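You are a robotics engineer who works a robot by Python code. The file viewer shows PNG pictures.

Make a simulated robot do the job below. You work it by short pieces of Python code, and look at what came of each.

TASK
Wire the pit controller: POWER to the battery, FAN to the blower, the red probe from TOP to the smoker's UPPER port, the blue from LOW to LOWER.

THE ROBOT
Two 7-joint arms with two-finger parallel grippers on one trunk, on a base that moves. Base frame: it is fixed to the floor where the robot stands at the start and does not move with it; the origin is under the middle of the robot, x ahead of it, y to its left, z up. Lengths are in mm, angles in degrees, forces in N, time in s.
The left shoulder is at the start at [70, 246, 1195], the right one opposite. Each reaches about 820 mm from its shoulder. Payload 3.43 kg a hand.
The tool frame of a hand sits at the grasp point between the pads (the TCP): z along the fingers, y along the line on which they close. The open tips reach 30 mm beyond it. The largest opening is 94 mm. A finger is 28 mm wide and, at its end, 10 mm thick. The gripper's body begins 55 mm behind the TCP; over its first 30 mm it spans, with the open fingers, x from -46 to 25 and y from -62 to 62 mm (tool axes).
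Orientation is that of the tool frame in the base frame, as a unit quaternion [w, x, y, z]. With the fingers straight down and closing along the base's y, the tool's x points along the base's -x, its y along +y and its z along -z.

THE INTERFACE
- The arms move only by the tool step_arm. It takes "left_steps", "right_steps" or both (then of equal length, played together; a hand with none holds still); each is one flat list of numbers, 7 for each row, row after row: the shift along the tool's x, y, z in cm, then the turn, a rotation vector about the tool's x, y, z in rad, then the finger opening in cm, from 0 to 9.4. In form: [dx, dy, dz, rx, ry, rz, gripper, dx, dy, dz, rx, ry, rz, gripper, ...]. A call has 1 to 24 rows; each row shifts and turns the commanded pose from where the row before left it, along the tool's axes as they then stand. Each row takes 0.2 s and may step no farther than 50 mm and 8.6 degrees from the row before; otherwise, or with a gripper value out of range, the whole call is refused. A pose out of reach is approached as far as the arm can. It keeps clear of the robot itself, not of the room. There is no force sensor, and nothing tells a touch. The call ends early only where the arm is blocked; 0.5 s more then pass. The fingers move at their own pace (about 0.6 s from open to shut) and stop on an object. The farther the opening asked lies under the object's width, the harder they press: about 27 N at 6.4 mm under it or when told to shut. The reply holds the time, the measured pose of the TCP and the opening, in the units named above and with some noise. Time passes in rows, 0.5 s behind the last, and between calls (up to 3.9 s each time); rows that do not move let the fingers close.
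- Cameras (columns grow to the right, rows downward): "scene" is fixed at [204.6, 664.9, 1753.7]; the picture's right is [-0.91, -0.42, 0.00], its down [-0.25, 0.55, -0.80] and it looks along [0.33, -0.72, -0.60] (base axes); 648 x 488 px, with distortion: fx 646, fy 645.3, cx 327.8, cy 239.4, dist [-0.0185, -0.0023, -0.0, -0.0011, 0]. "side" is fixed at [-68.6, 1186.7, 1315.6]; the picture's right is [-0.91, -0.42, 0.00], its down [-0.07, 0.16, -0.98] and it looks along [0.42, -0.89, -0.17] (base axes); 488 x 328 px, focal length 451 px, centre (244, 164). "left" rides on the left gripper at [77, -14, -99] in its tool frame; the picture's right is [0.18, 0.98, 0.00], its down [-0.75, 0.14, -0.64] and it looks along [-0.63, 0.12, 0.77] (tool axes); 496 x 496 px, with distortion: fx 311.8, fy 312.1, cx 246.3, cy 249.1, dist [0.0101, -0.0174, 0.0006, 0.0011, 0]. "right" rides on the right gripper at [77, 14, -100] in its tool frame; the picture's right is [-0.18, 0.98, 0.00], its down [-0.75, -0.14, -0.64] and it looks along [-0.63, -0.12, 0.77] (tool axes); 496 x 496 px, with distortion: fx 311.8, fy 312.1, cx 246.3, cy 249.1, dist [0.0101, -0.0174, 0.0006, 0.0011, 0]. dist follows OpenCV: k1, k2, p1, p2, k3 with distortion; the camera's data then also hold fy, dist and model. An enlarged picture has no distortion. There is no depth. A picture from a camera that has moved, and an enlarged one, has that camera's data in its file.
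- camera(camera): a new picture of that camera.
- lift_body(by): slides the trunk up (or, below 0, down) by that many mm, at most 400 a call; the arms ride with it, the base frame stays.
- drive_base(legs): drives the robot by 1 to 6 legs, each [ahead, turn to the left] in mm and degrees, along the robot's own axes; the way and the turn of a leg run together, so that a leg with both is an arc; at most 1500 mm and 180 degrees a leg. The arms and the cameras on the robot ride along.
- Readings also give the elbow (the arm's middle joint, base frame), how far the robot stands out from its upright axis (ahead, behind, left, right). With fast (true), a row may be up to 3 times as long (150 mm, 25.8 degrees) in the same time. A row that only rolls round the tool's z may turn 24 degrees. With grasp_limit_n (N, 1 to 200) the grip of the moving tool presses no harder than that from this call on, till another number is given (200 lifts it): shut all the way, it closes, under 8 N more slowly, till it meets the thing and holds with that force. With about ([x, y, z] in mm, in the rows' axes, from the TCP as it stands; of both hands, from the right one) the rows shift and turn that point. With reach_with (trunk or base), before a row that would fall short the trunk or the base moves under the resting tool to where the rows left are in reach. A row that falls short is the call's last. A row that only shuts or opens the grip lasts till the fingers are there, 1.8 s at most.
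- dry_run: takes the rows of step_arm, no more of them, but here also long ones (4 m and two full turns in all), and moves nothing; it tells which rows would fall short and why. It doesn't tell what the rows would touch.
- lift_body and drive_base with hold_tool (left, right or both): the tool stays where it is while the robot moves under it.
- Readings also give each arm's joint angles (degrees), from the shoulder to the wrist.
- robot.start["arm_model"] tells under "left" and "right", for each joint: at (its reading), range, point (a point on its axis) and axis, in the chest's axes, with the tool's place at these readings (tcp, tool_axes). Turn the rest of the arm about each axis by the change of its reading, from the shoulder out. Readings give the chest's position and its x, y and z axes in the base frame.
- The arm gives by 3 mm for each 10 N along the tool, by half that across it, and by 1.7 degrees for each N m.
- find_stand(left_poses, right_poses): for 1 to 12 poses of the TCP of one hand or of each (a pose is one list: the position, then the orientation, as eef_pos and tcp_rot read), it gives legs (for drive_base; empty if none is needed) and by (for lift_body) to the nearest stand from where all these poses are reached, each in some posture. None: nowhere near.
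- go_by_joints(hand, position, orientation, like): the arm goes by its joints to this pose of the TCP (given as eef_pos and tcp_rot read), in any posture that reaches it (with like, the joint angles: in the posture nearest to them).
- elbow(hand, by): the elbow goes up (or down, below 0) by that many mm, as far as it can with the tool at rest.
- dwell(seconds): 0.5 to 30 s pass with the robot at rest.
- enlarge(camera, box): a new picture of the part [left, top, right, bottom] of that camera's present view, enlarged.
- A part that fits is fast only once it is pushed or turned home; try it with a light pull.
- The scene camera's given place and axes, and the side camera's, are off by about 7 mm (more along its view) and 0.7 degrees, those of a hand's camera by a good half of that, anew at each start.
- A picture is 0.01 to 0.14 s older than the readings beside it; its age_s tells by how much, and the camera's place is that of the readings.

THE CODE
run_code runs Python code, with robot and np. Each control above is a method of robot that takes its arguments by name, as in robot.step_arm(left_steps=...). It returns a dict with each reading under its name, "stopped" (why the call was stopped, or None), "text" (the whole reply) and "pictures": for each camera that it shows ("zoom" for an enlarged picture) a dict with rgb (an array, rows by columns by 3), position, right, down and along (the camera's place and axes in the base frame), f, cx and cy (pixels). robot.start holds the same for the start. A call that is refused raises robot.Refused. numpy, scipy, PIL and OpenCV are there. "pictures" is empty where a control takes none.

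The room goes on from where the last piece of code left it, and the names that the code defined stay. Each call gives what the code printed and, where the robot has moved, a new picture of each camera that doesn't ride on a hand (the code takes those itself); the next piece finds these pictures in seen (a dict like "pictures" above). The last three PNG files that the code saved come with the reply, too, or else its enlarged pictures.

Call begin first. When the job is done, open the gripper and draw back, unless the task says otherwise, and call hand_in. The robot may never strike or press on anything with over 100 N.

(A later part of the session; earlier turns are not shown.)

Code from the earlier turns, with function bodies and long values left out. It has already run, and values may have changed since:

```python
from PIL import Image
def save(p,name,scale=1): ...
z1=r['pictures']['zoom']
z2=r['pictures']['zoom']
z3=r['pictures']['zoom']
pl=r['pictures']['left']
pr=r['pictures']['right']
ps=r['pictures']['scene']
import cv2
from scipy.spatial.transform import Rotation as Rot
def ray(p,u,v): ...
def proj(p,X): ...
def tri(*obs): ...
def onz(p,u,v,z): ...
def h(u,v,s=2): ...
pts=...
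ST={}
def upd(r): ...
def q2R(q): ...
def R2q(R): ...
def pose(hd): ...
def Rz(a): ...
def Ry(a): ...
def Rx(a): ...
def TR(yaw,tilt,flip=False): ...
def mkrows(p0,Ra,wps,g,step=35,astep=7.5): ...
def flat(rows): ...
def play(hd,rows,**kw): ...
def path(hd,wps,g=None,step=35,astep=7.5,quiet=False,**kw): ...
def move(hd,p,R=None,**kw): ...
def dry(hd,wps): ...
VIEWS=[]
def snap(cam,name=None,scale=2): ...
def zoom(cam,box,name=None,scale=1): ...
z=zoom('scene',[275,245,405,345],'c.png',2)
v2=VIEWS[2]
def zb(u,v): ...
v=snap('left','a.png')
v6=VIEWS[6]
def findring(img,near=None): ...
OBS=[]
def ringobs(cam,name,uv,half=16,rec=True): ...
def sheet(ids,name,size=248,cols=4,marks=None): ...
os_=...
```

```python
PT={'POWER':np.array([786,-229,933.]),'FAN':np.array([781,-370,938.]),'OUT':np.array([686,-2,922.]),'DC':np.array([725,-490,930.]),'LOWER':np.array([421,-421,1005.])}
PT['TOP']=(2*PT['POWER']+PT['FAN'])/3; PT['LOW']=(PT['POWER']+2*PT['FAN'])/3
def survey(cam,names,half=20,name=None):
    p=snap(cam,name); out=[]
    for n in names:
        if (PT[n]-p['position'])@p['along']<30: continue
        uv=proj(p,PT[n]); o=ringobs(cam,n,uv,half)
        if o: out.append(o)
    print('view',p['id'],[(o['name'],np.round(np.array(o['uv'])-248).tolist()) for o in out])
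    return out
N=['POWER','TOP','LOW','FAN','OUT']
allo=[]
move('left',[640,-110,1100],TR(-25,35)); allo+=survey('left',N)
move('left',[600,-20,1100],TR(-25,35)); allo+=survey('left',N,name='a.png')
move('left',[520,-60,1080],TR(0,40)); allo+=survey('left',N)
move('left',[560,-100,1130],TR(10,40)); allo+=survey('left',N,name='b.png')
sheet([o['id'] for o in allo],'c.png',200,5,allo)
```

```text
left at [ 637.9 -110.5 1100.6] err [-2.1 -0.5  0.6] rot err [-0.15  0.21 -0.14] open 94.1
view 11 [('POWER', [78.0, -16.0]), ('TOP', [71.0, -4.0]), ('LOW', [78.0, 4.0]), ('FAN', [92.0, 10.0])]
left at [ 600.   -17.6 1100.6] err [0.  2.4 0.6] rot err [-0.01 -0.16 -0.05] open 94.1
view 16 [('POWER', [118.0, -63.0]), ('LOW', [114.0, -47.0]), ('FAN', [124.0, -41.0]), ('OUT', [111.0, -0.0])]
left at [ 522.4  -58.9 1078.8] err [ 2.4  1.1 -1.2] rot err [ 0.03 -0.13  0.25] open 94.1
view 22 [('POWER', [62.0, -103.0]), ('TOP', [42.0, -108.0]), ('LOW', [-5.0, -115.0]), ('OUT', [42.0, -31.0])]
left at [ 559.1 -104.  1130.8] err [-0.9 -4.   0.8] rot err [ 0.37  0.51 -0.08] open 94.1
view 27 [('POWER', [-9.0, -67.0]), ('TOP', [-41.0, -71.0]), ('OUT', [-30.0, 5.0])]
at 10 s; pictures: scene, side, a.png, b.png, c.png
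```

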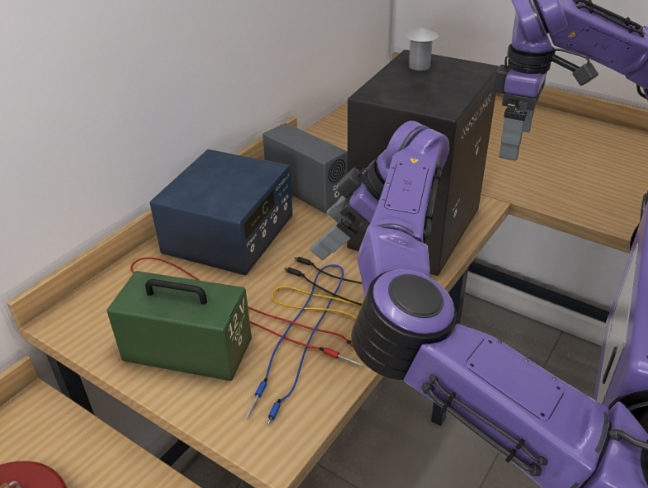

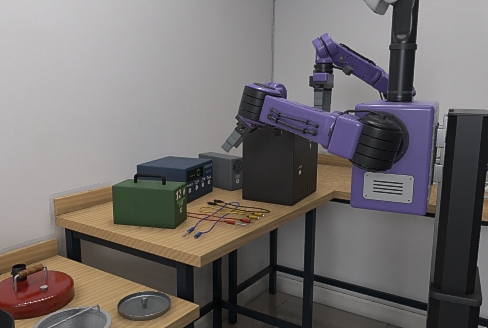

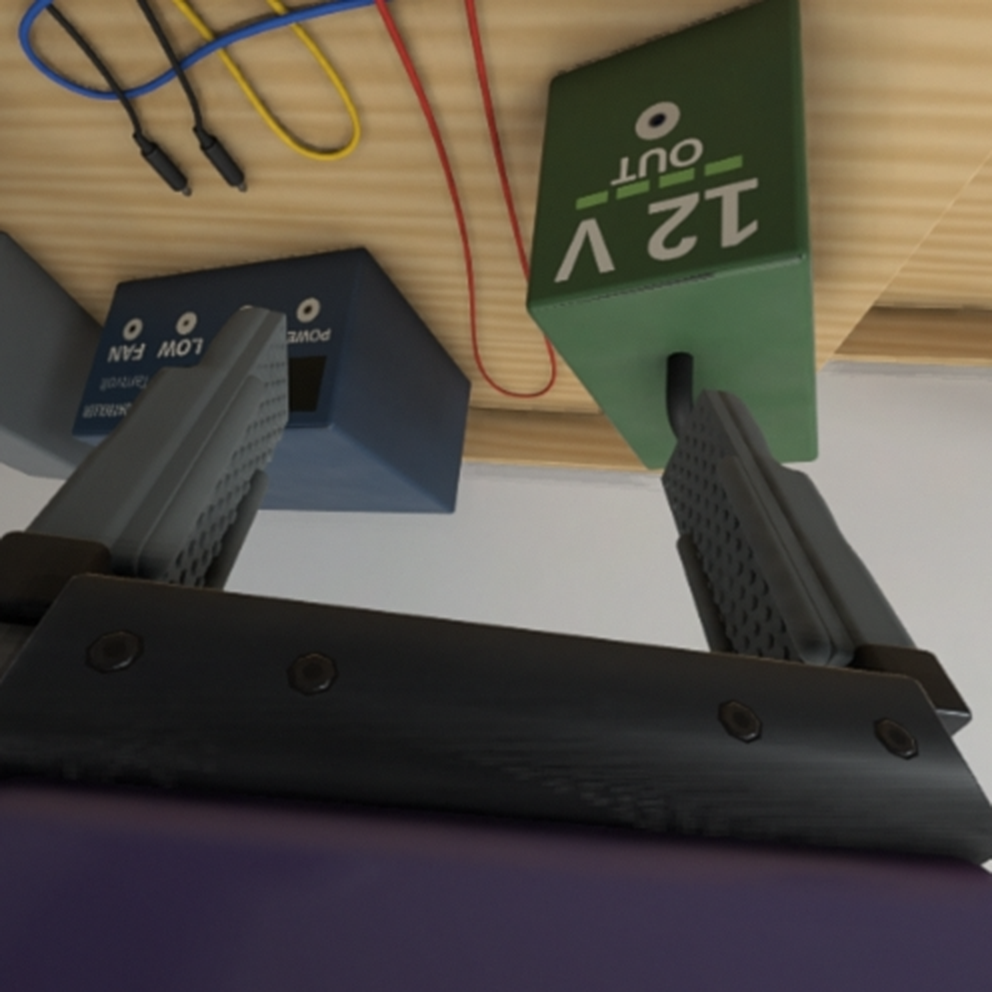

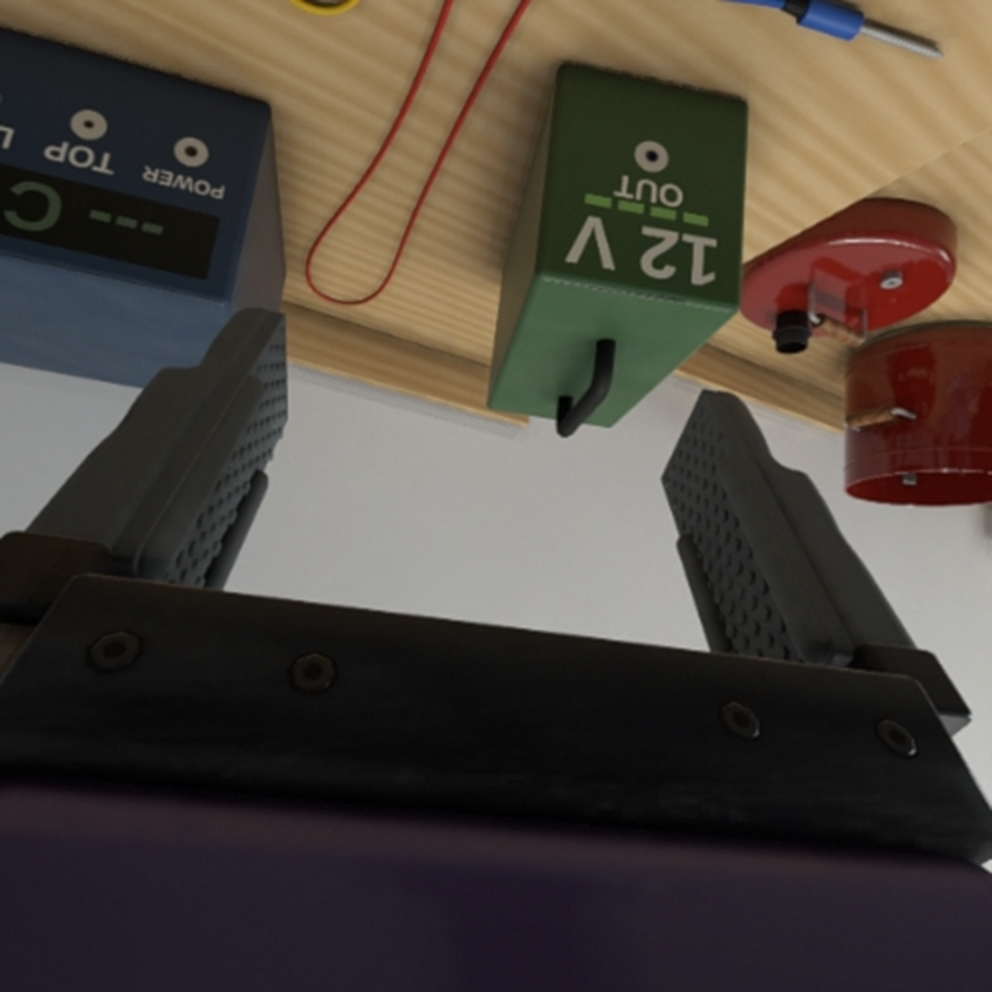

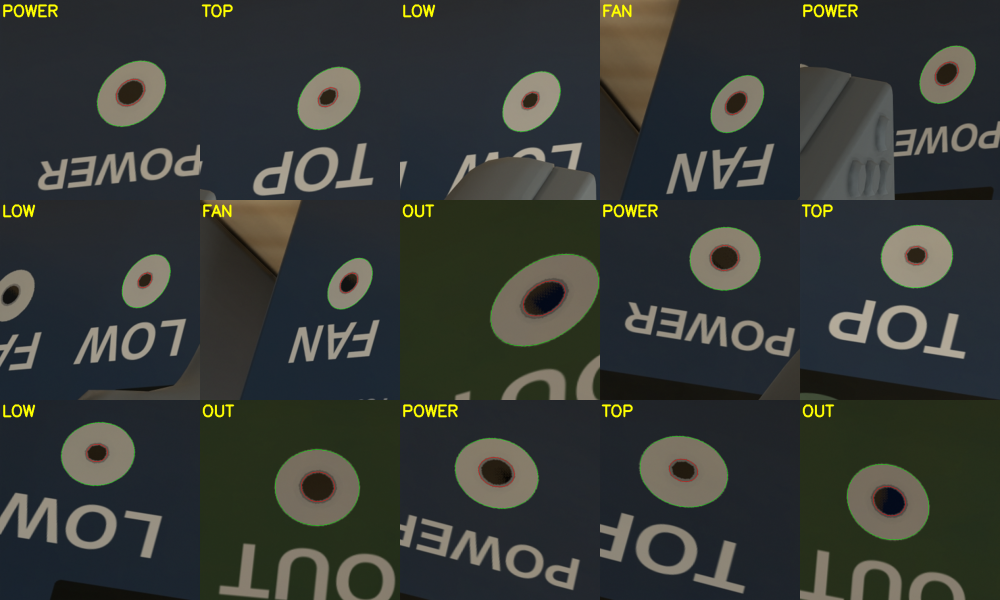

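```python
def rd(hd='left'):
    return ST['clock'],ST[hd+'_eef_pos'],ST[hd+'_tcp_rot'],ST['chest position']
for i in range(4):
    upd(robot.dwell(seconds=0.5)); print(rd())
for i in range(3):
    upd(robot.step_arm(left_steps=[0,0,0,0,0,0,9.4])); print(rd())
move('left',[560,-60,1130],TR(10,40)); print(rd())
for i in range(3):
    upd(robot.dwell(seconds=0.5)); print(rd())
move('left',[560,-60,1130],TR(10,40)); print(rd())
move('left',[560,-60,1130],TR(10,40)); print(rd())
```

```text
(10.3, [559.1, -104.1, 1130.7], [0.338, -0.08, 0.937, 0.031], [0.3, -0.5, 1194.1])
(10.8, [559.0, -104.0, 1130.6], [0.338, -0.08, 0.937, 0.031], [0.3, -0.5, 1194.1])
(11.3, [559.1, -103.9, 1130.6], [0.338, -0.08, 0.937, 0.031], [0.2, -0.5, 1194.1])
(11.8, [559.0, -103.9, 1130.6], [0.338, -0.08, 0.937, 0.031], [0.2, -0.5, 1194.1])
(12.1, [559.0, -103.9, 1130.6], [0.338, -0.08, 0.937, 0.031], [0.3, -0.5, 1194.1])
(12.4, [559.0, -104.0, 1130.6], [0.338, -0.08, 0.937, 0.031], [0.2, -0.5, 1194.1])
(12.7, [559.0, -104.0, 1130.6], [0.338, -0.08, 0.937, 0.031], [0.2, -0.5, 1194.1])
left at [ 560.1  -59.9 1129.7] err [ 0.1  0.1 -0.3] rot err [-0.02 -0.4  -0.13] open 94.1
(13.9, [560.1, -59.9, 1129.7], [0.344, -0.081, 0.935, 0.029], [0.2, -0.9, 1193.8])
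(14.4, [560.2, -59.7, 1129.9], [0.344, -0.081, 0.935, 0.029], [0.2, -0.7, 1193.8])
(14.9, [560.2, -59.6, 1129.9], [0.344, -0.081, 0.935, 0.029], [0.2, -0.5, 1193.8])
(15.4, [560.2, -59.5, 1129.8], [0.344, -0.082, 0.935, 0.03], [0.2, -0.5, 1193.8])
left at [ 560.6  -59.5 1130. ] err [0.6 0.5 0. ] rot err [-0.1   0.06 -0.02] open 94.1
(15.8, [560.6, -59.5, 1130.0], [0.34, -0.082, 0.936, 0.029], [0.2, -0.4, 1193.8])
left at [ 560.8  -59.3 1130.4] err [0.8 0.7 0.4] rot err [-0.1   0.1  -0.03] open 94.1
(16.3, [560.8, -59.3, 1130.4], [0.34, -0.082, 0.937, 0.029], [0.2, -0.5, 1193.8])
at 16 s; pictures: scene, side
```

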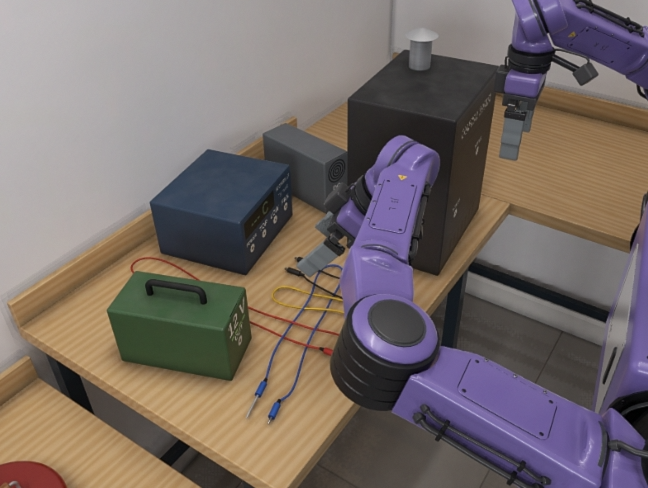

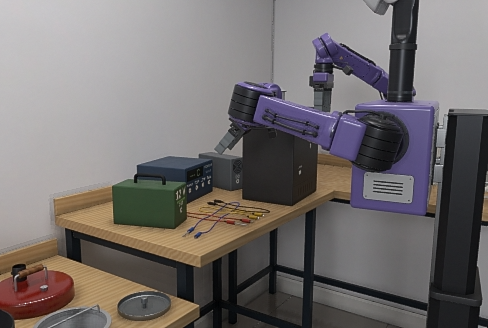

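```python
from scipy.optimize import least_squares
CAL={c:np.zeros(6) for c in('left','right','scene','side')}
def cor(p,cal=None):
    """picture with corrected camera pose"""
    c=CAL[p['cam']] if cal is None else cal
    Rc=np.stack([p['right'],p['down'],p['along']],1)
    U,_,Vt=np.linalg.svd(Rc); Rc=U@Vt
    q=dict(p); q['position']=np.array(p['position'])+Rc@c[:3]
    R2=Rc@Rot.from_rotvec(np.radians(c[3:])).as_matrix()
    q['right'],q['down'],q['along']=R2.T
    return q
def BA(obs,verbose=True):
    names=sorted({o['name'] for o in obs}); cams=sorted({o['cam'] for o in obs})
    x0=np.concatenate([CAL[c] for c in cams]+[PT[n] for n in names])
    def res(x,ret=False):
        cal={c:x[6*i:6*i+6] for i,c in enumerate(cams)}; P={n:x[6*len(cams)+3*i:][:3] for i,n in enumerate(names)}
        out=[]
        for o in obs:
            p=cor(o['p'],cal[o['cam']]); X=P[o['name']]-p['position']
            zc=X@p['along']; uv=np.array([X@p['right'],X@p['down']])
            e=uv-zc*(np.array(o['uv'])-[p['cx'],p['cy']])/p['f']
            out+=list(e/(0.25 if o['cam'] in('left','right') else .4))
        for c in cams:
            s=(3,.3) if c in('left','right') else (6,.5)
            out+=list(cal[c][:3]/s[0])+list(cal[c][3:]/s[1])
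        for n in names: out+=list((P[n]-PT[n])/100)
        return np.array(out)
    s=least_squares(res,x0,loss='soft_l1',f_scale=2)
    cov=np.linalg.inv(s.jac.T@s.jac); sd=np.sqrt(np.diag(cov))
    for i,c in enumerate(cams):
        CAL[c]=s.x[6*i:6*i+6]; print(c,CAL[c],'+-',sd[6*i:6*i+6])
    for i,n in enumerate(names):
        PT[n]=s.x[6*len(cams)+3*i:][:3]; print(n,PT[n],'+-',sd[6*len(cams)+3*i:][:3])
    e=s.fun[:2*len(obs)].reshape(-1,2)*.25
    print('rms',np.sqrt((e**2).mean()))
    if verbose:
        for o,ee in zip(obs,e):
            if np.linalg.norm(ee)>.5: print('  big',o['id'],o['cam'],o['name'],ee)
def survey(cam,names,half=20,name=None):
    p=snap(cam,name); out=[]
    for n in names:
        if (PT[n]-p['position'])@p['along']<30: continue
        uv=proj(cor(p),PT[n]); 
        hf=half if cam=='scene' else max(16,min(60,18*312/((PT[n]-p['position'])@p['along'])))
        o=ringobs(cam,n,uv,hf)
        if o: out.append(o)
    print('view',p['id'],[(o['name'],np.round(np.array(o['uv'])-proj(cor(o['p']),PT[o['name']])).tolist()) for o in out])
    return out
OBS[:]=[o for o in OBS if not(o['name']=='OUT' and o['id']<22)]
survey('left',N)
for n,uv in {'POWER':(209.5,359),'TOP':(245,315),'LOW':(279,272),'FAN':(311,232),'DC':(466.5,195)}.items():
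    X=ray(z2,*uv); o=ringobs('scene',n,proj(ps,X[0]+1000*X[1]),12); print(n,o and o['uv'])
o=ringobs('scene','OUT',h(480,682),12); print(o and o['uv'])
o=ringobs('scene','LOWER',h(910,428),12); print(o and o['uv'])
o=ringobs('scene','UPPER',(479,151),12); print(o and o['uv'])
o=ringobs('right','LOWER',h(367,376),16); print(o and o['uv'])
o=ringobs('right','UPPER',h(152,480),20); print(o and o['uv'])
PT['UPPER']=np.array([410,-490,1120.])
sheet([o['id'] for o in OBS[-10:]],'c.png',200,5,OBS[-10:])
BA(OBS)
```

```text
view 31 [('POWER', [56.0, -68.0]), ('OUT', [14.0, 17.0])]
POWER (324.1214599609375, 245.16217041015625)
TOP (324.96783447265625, 240.78175354003906)
LOW (321.8522644042969, 246.74795532226562)
FAN (320.9419860839844, 247.2508087158203)
DC None
(328.6783142089844, 235.0529022216797)
(330.96923828125, 231.3778076171875)
(293.8116149902344, 238.41513061523438)
(249.90423583984375, 256.33123779296875)
(251.1430206298828, 253.19725036621094)
left [-1.79  1.12 -6.36 -1.39 -0.25 -0.41] +- [1.65 2.61 1.57 0.23 0.13 0.1 ]
right [-0.35  0.05 -0.92  0.06 -0.03 -0.08] +- [2.95 2.34 2.77 0.25 0.3  0.29]
scene [-9.64  5.27 -5.11  0.21 -0.25  1.43] +- [5.54 4.51 4.74 0.22 0.23 0.3 ]
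FAN [ 816.39 -402.05  925.13] +- [1.32 1.42 3.48]
LOW [ 815.36 -348.53  923.33] +- [1.12 1.25 3.29]
LOWER [ 432.14 -428.24  989.51] +- [2.03 4.41 3.9 ]
OUT [702.87   2.08 917.  ] +- [1.09 1.18 2.7 ]
POWER [ 811.67 -239.56  921.69] +- [1.07 1.07 3.08]
TOP [ 814.77 -295.07  921.53] +- [1.02 1.18 3.11]
UPPER [ 421.49 -526.78 1086.99] +- [2.82 6.41 4.5 ]
rms 0.42371377000544896
  big 7 left POWER [-0.21  0.5 ]
  big 12 left POWER [ 0.29 -0.54]
  big 13 left TOP [ 0.16 -0.74]
  big 14 left LOW [ 0.07 -0.82]
  big 15 left FAN [-0.14 -0.49]
  big 17 left POWER [0.52 0.3 ]
  big 23 left POWER [-0.56 -0.2 ]
  big 24 left TOP [-0.77 -0.08]
  big 25 left LOW [-0.61  0.95]
  big 26 left OUT [-0.8   0.06]
  big 28 left POWER [1.37 0.04]
  big 29 left TOP [0.82 0.39]
  big 30 left OUT [ 1.12 -0.04]
at 16 s; pictures: c.png
```

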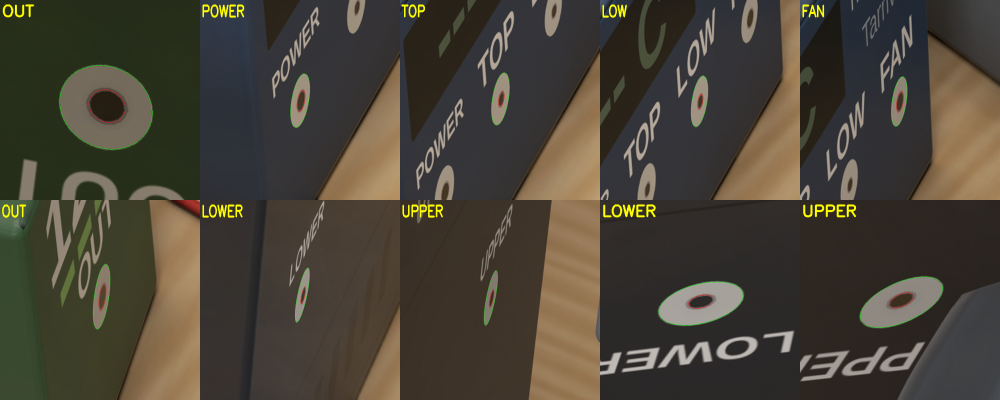

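```python
for p,c in((ps,'scene'),(z1,'scene'),(z2,'scene'),(z3,'side'),(pl,'left'),(pr,'right')): p['cam']=c
for k,v in pts.items():
    print(k,*tri(*[(cor(p),*h(a,b)) for p,a,b in v]))
print('ctl bot L',*tri((cor(v2),*h(412,362)),(cor(z2),192,443),(cor(v6),*h(613,268))))
print('ctl top L',*tri((cor(v2),*h(383,513)),(cor(z2),174,287),(cor(v6),*h(610,463))))
print('ctl bot R',*tri((cor(v2),*h(102,359)),(cor(z2),331,261),(cor(v6),*h(299,324))))
print('smk back',*tri((cor(v2),*h(63,121)),(cor(v6),*h(209,93)),(cor(ps),*h(696,494))))
print('blower bot L',*tri((cor(v6),*h(192,267)),(cor(z2),431,253)))
move('left',[480,40,1200],TR(0,20))
s=zoom('scene',[230,20,530,290],'a.png',2)
s2=zoom('side',[180,80,330,220],'b.png',2)
```

```text
redplug [ 521.52 -111.51  866.03] [6.27 7.6  1.62]
redprobe [560.46 -75.09 866.03] [8.83 9.43 1.23]
redtip [498.1  -70.85 865.34] [7.76 8.42 1.56]
blueprobe [637.51  51.07 866.24] [ 9.33 12.57  3.39]
blueplug [598.07  82.9  871.26] [2.77 2.77]
yel1 [ 516.21 -199.3   867.45] [4.46 4.46]
yel2 [ 519.31 -158.95  870.16] [4.13 4.13]
blk1 [ 715.91 -291.34  869.51] [7.74 7.74]
blk2 [ 718.81 -251.12  869.86] [7.82 7.82]
batt [707.23   0.2  916.89] [4.01 4.01]
lower [ 432.85 -428.85  986.85] [0.2 0.2]
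smokercorner [ 439.42 -363.53  871.01] [1.53 1.53]
ctl bot L [ 812.61 -203.84  875.37] [2.75 1.93 0.83]
ctl top L [ 809.1  -202.11 1009.23] [2.3  0.36 2.07]
ctl bot R [ 820.   -436.28  878.87] [3.47 2.67 1.24]
smk back [ 650.6  -370.16  879.86] [2.15 0.46 1.75]
blower bot L [ 750.72 -474.82  876.97] [0.16 0.16]
left at [ 479.1   36.8 1201.7] err [-0.9 -3.2  1.7] rot err [-0.19 -0.15 -0.27] open 94.1
at 18 s; pictures: scene, side, a.png, b.png
```

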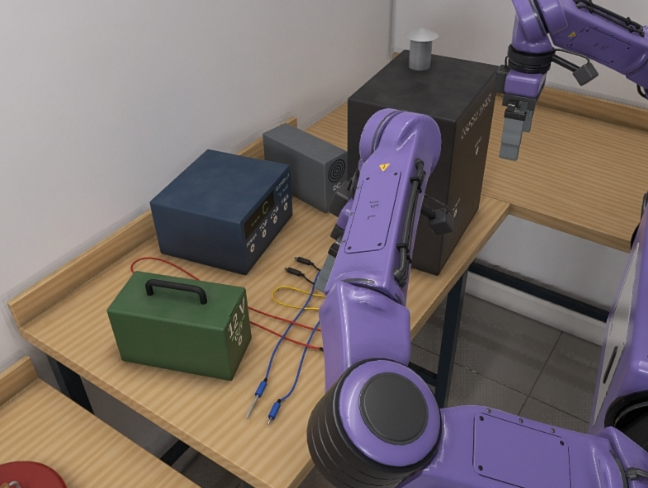

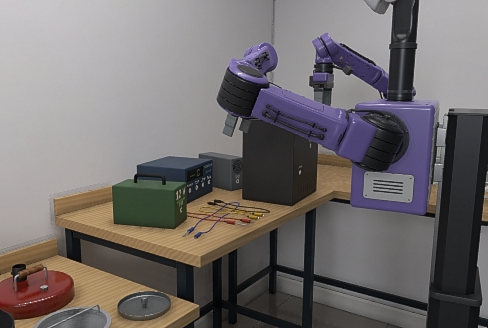

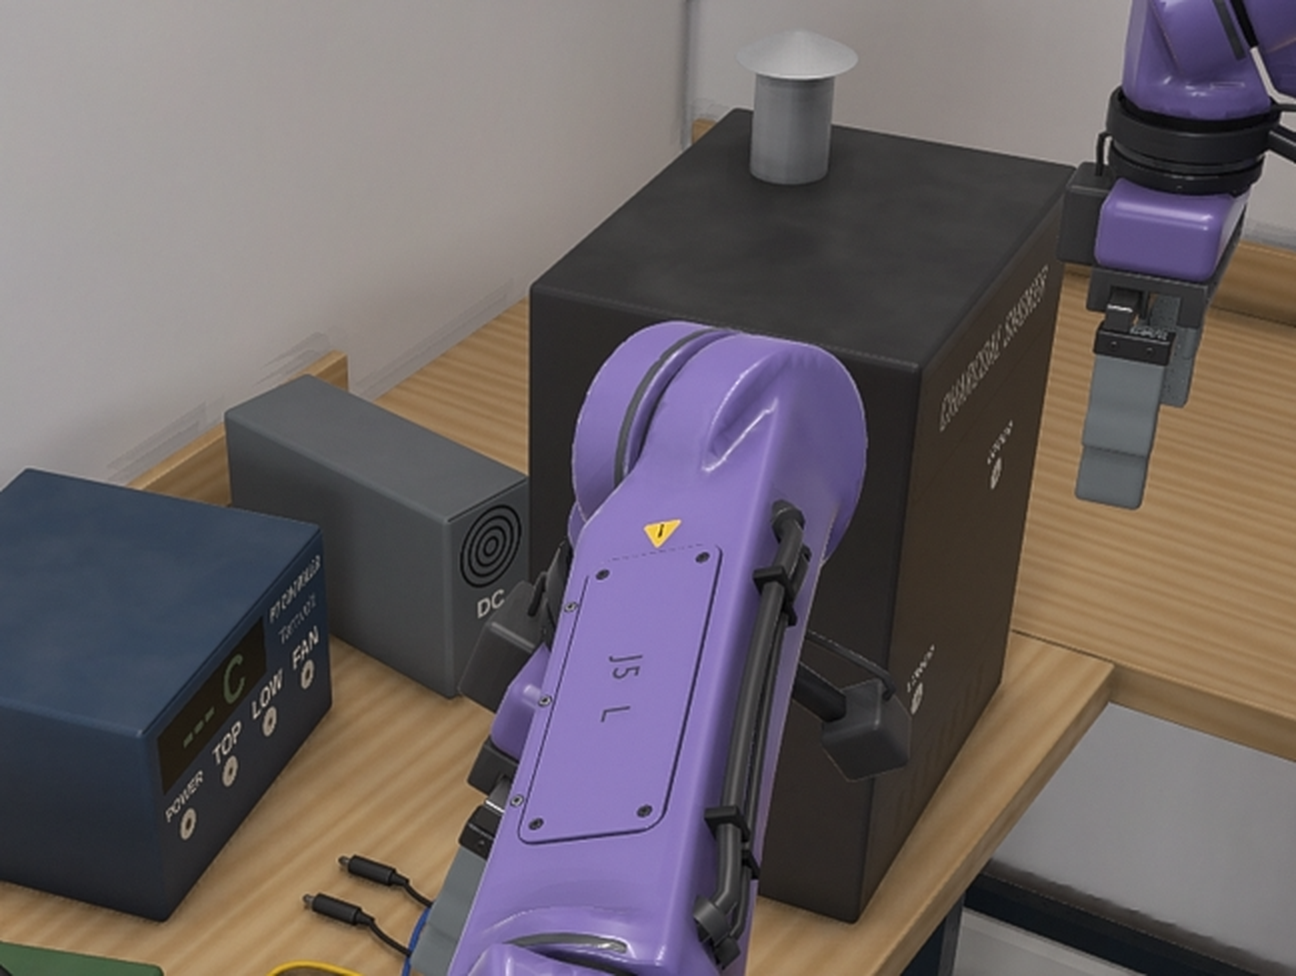

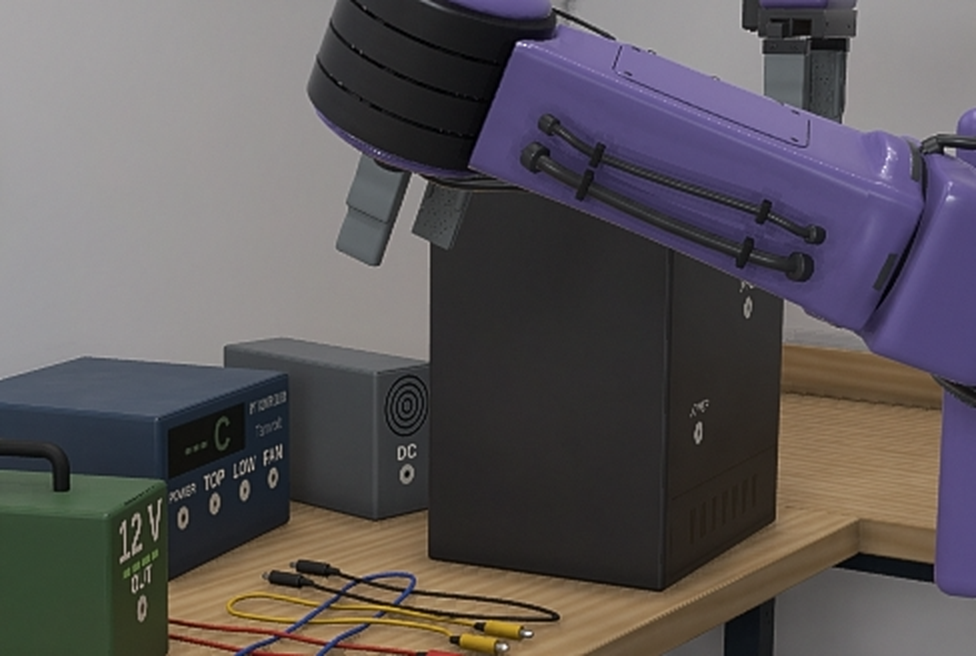

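```python
cs=cor(s); ZT=872
def hz(u,v): return h(u,v,2)
for k,uv in {'smk FL':(858,921),'smk FR':(1001,682),'blower FL':(450,697),'blower side':(333,637),'ctl FL':(168,920),'ctl FR':(331,705),'table corner':(1114,664)}.items(): print(k,onz(cs,*hz(*uv),ZT))
print('blower FR',onz(cor(z2),498,218,ZT))
for z_ in (1200,1210):
  for k,uv in {'smk FL top':(920,370),'BL':(531,291),'BR':(736,108),'FR':(1075,166)}.items(): print(k,onz(cs,*hz(*uv),z_))
for k,uv in {'blo FL top':(447,520),'BL':(226,413),'BR':(304,375),'FR':(528,475)}.items(): print(k,onz(cs,*hz(*uv),1000))
def settle(t=0.8): upd(robot.dwell(seconds=t))
move('left',[520,-90,1130],TR(-20,5)); settle()
a=snap('left','a.png'); print(a['id']); survey('left',N)
move('left',[620,40,1130],TR(-60,20)); settle()
b=snap('left','b.png'); print(b['id']); survey('left',N+['DC'])
print(ST['left_joint angles'],ST['left_elbow'])
```

```text
smk FL [ 438.13 -361.63  872.  ]
smk FR [ 419.71 -637.22  872.  ]
blower FL [ 754.02 -482.23  872.  ]
blower side [ 859.56 -518.6   872.  ]
ctl FL [ 813.53 -207.38  872.  ]
ctl FR [ 823.75 -443.74  872.  ]
table corner [ 354.76 -686.88  872.  ]
blower FR [ 723.87 -546.9   872.  ]
smk FL top [ 447.89 -415.21 1200.  ]
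BL [ 672.54 -430.58 1200.  ]
BR [ 655.01 -734.34 1200.  ]
FR [ 431.75 -714.76 1200.  ]
smk FL top [ 443.59 -395.47 1210.  ]
BL [ 664.18 -410.56 1210.  ]
BR [ 646.97 -708.82 1210.  ]
FR [ 427.74 -689.6  1210.  ]
blo FL top [ 758.53 -495.34 1000.  ]
BL [ 961.19 -571.94 1000.  ]
BR [ 936.95 -643.4  1000.  ]
FR [ 732.9 -568.6 1000. ]
left at [ 521.2  -86.1 1129.6] err [ 1.2  3.9 -0.4] rot err [0.38 0.51 0.18] open 94.1
46
view 47 [('POWER', [-30.0, 49.0]), ('TOP', [-28.0, 50.0])]
left at [ 618.5   40.1 1129.5] err [-1.5  0.1 -0.5] rot err [ 0.11 -0.01 -0.04] open 94.1
53
view 54 [('POWER', [-21.0, 30.0]), ('TOP', [-25.0, 35.0]), ('LOW', [-19.0, 40.0]), ('FAN', [-16.0, 40.0]), ('OUT', [-68.0, -18.0]), ('DC', [29.0, 22.0])]
[87.1, 17.6, 116.5, 68.6, -61.0, -114.0, 26.3] [354.7, 309.5, 1186.2]
at 23 s; pictures: scene, side, a.png, b.png
```

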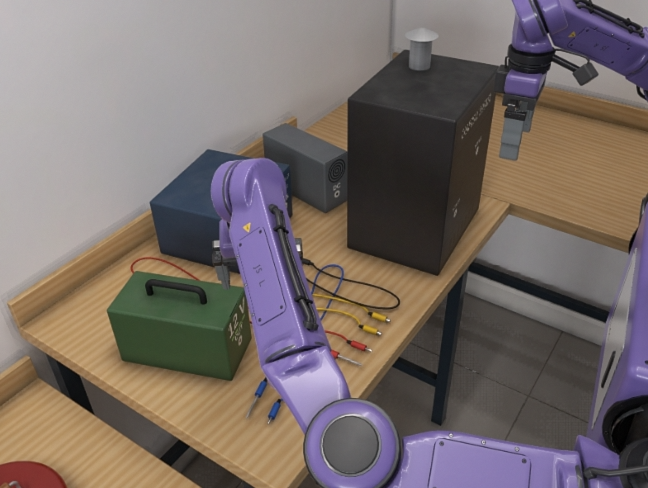

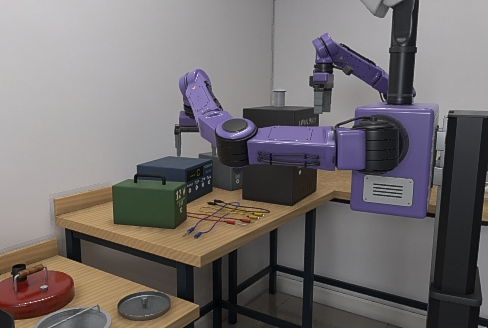

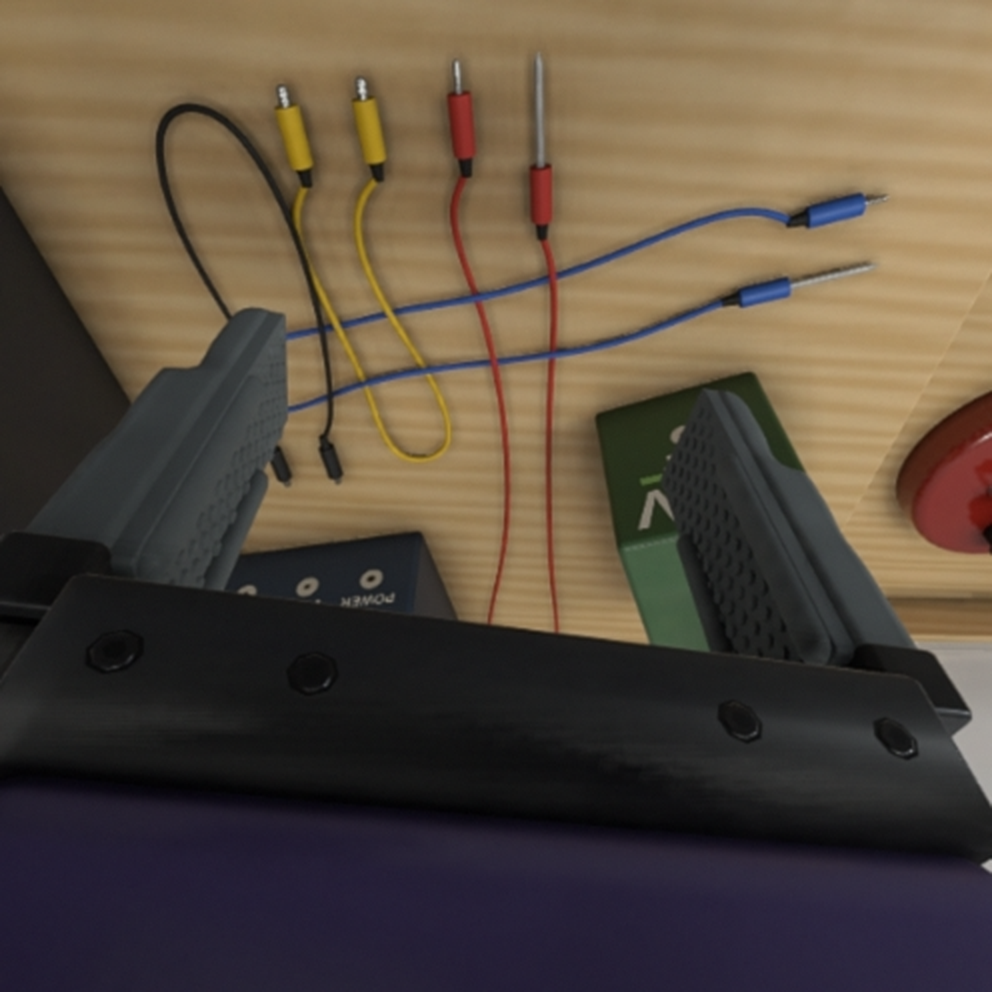

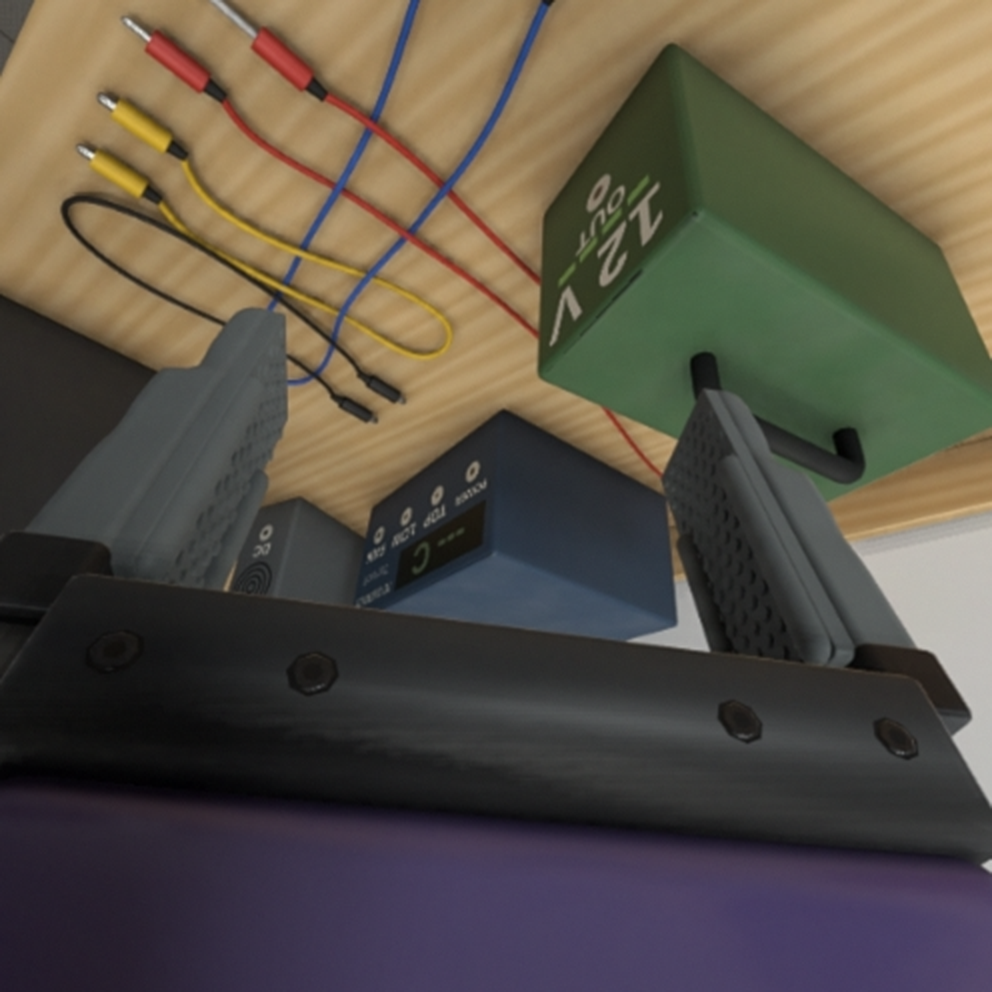

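```python
N2=N+['DC']
for P,Rr in [([680,-100,1100],TR(-55,35)),([640,-150,1060],TR(-25,30)),([690,-170,1040],TR(-20,30)),([560,-80,1040],TR(-10,30)),([540,-20,1030],TR(5,25)),([560,-100,1080],TR(25,25))]:
    move('left',P,Rr); settle(1.0); survey('left',N2)
    print(ST['left_joint angles'],ST['left_elbow'])
o=ringobs('scene','DC',(337,193),12); print(o and o['uv'])
G=[o for o in OBS if o['id']>=31]
BA(G)
```

```text
left at [ 678.9  -99.1 1102.2] err [-1.1  0.9  2.2] rot err [ 0.19  0.2  -0.35] open 94.1
view 61 [('POWER', [-4.0, -18.0]), ('TOP', [-11.0, -7.0]), ('LOW', [-7.0, 2.0]), ('FAN', [-2.0, 6.0])]
[88.4, -6.3, 114.5, 38.3, -78.8, -82.7, 9.7] [356.3, 188.8, 1188.4]
left at [ 640.9 -151.4 1061.1] err [ 0.9 -1.4  1.1] rot err [-0.23  0.13  0.05] open 94.1
view 67 [('POWER', [13.0, -1.0]), ('TOP', [14.0, 3.0])]
[90.8, -13.7, 98.5, 42.4, -87.3, -83.5, 56.9] [345.0, 148.8, 1191.8]
left at [ 661.2 -158.5 1050.1] err [-28.8  11.5  10.1] rot err [-0.05  0.09 -2.94] open 94.1
view 72 [('POWER', [14.0, -25.0]), ('TOP', [12.0, -22.0])]
[93.6, -23.6, 91.1, 23.2, -79.5, -77.3, 48.4] [322.7, 101.0, 1196.7]
left at [ 558.9  -79.1 1042.3] err [-1.1  0.9  2.3] rot err [-0.21  0.13  0.2 ] open 94.1
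view 77 [('FAN', [-22.0, -7.0]), ('OUT', [-5.0, -9.0])]
[99.4, 7.6, 81.3, 85.2, -83.4, -86.5, 97.7] [359.9, 255.5, 1237.3]
left at [ 541.6  -20.  1031.3] err [1.6 0.  1.3] rot err [ 0.22 -0.2  -0.14] open 94.1
view 83 [('POWER', [-10.0, -2.0]), ('OUT', [-16.0, 1.0])]
[102.9, 13.4, 77.2, 91.7, -75.5, -92.4, 113.2] [354.0, 286.0, 1254.6]
left at [ 560.8 -100.2 1078.4] err [ 0.8 -0.2 -1.6] rot err [-0.19  0.36  0.05] open 94.1
view 86 [('POWER', [19.0, 10.0]), ('OUT', [7.0, 24.0])]
[106.5, -10.1, 77.8, 61.0, -60.0, -105.1, 128.3] [340.0, 167.5, 1268.2]
None
left [-0.39  1.51 -1.27  0.05  0.28 -0.51] +- [0.7  0.99 0.36 0.05 0.08 0.07]
right [-0.57  1.17 -1.05 -0.01 -0.05 -0.12] +- [2.95 2.13 2.75 0.25 0.3  0.29]
scene [-4.21  1.73  2.5  -0.24 -0.57  0.44] +- [4.39 4.07 3.85 0.16 0.18 0.21]
DC [ 732.61 -480.97  915.5 ] +- [26.13 87.64 40.93]
FAN [ 821.26 -402.02  911.46] +- [0.66 0.74 1.16]
LOW [ 819.42 -348.26  910.34] +- [1.84 2.9  2.22]
LOWER [ 437.25 -431.45  982.67] +- [1.58 4.39 3.3 ]
OUT [698.83   4.17 910.48] +- [0.3  0.35 1.11]
POWER [ 812.64 -235.74  911.47] +- [0.51 0.4  1.17]
TOP [ 815.02 -290.4   912.02] +- [0.67 0.65 1.23]
UPPER [ 430.64 -537.65 1075.75] +- [2.07 6.2  3.65]
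rms 0.3369757586757019
  big 32 left POWER [1.13 0.18]
  big 48 left POWER [0.98 0.01]
  big 49 left TOP [0.95 0.13]
  big 68 left POWER [-0.57 -0.63]
  big 69 left TOP [-0.68 -0.48]
  big 73 left POWER [-0.46  0.63]
  big 74 left TOP [-0.26  0.77]
at 37 s; pictures: scene, side, 141_zoom.png, 142_zoom.png, 143_zoom.png
```

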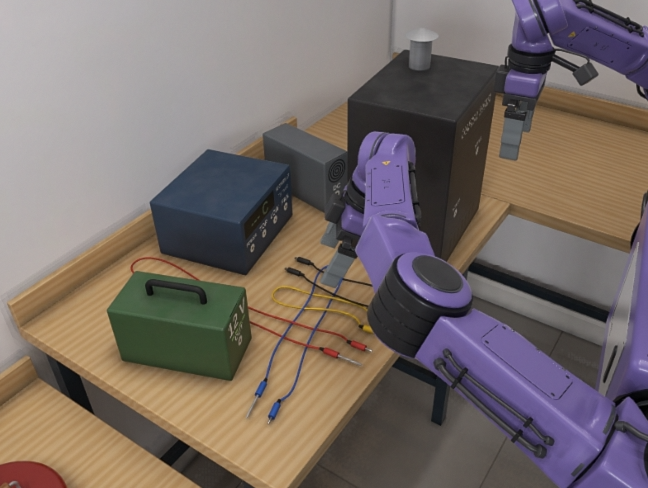

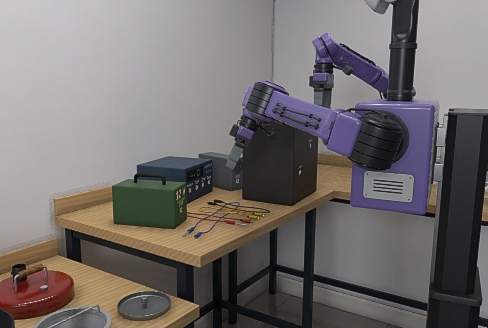

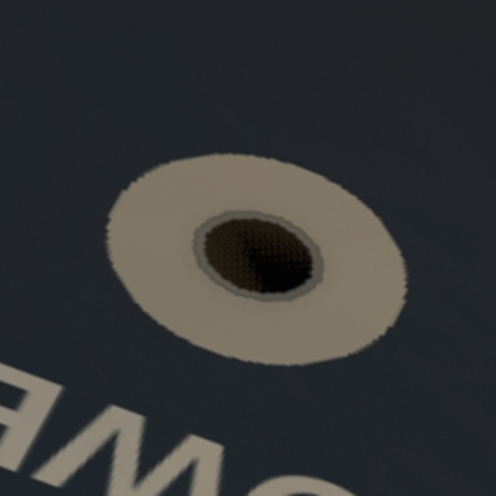

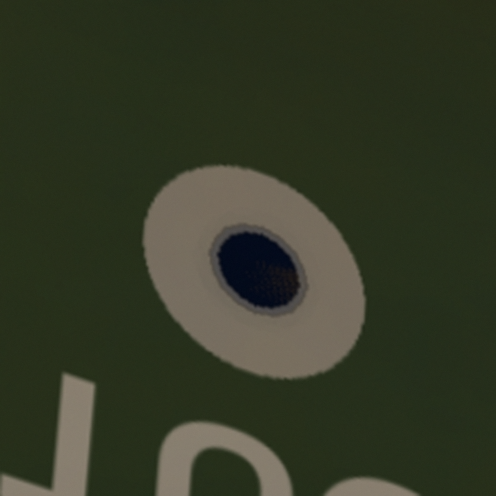

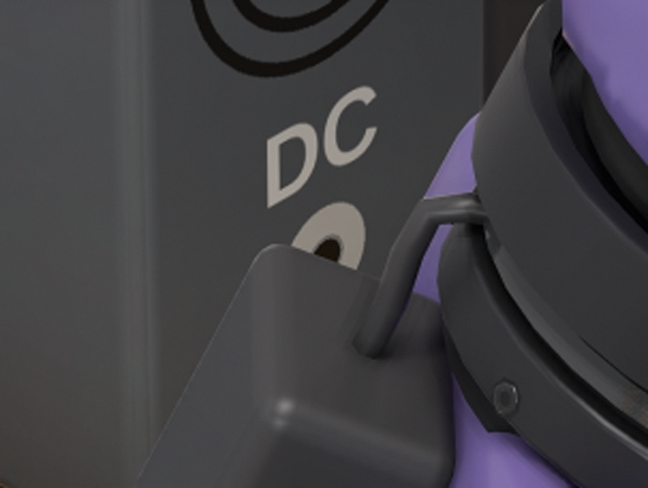

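```python
A=cor(VIEWS[46]); B=cor(VIEWS[53]); S=cor(ps)
for k,(a,b) in {'redplug':((461,125),(178,61)),'yel2':((370,131),(141,125)),'yel1':((294,138),(118,175)),'blkB':((332,462),(382,388)),'blkA':((281,467),(355,409)),'ctlFL':((420,532),(505,410)),'redprobe':((541,195),(283,60))}.items():
    print(k,*tri((A,*h(*a)),(B,*h(*b))))
print('batt corner',*tri((A,*h(753,372)),(B,*h(671,43))))
def L(pp,z=863):
    X=np.array([onz(A,*h(*q),z) for q in pp]); return np.linalg.norm(np.diff(X,axis=0),axis=1)
print('yel tip,body,relief',L([(361,77),(365,98),(375,163),(378,180)],868),'w',L([(358,133),(382,129)],868))
print('red',L([(457,60),(459,92),(464,158),(465,177)],868),'w',L([(449,125),(473,124)],868))
print('probe',L([(539,53),(541,166),(542,224),(543,239)],868),'w',L([(530,195),(552,195)],868))
move('left',[500,-20,1200],TR(0,0)); settle()
g1=zoom('side',[225,0,365,140],'a.png',3)
g2=zoom('scene',[470,0,648,170],'b.png',2)
o=ringobs('scene','DC',(337,193),12); print(o and o['uv'])
```

```text
redplug [ 516.5  -109.18  865.94] [1.23 1.23]
yel2 [ 511.53 -154.88  868.14] [1.44 1.44]
yel1 [ 508.93 -194.08  869.5 ] [0.9 0.9]
blkB [ 721.6  -247.32  868.64] [0.95 0.95]
blkA [ 718.89 -286.09  870.62] [1.38 1.38]
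ctlFL [ 816.23 -202.96  861.  ] [0.29 0.29]
redprobe [556.1  -72.79 866.  ] [0.9 0.9]
batt corner [691.82  56.55 859.82] [0.56 0.56]
yel tip,body,relief [ 8.75 29.29  8.31] w [12.57]
red [12.98 29.35  9.17] w [12.08]
probe [48.88 29.65  8.32] w [11.82]
left at [ 501.3  -19.4 1199.2] err [ 1.3  0.6 -0.8] rot err [-0.11 -0.34 -0.11] open 94.1
None
at 39 s; pictures: scene, side, a.png, b.png
```

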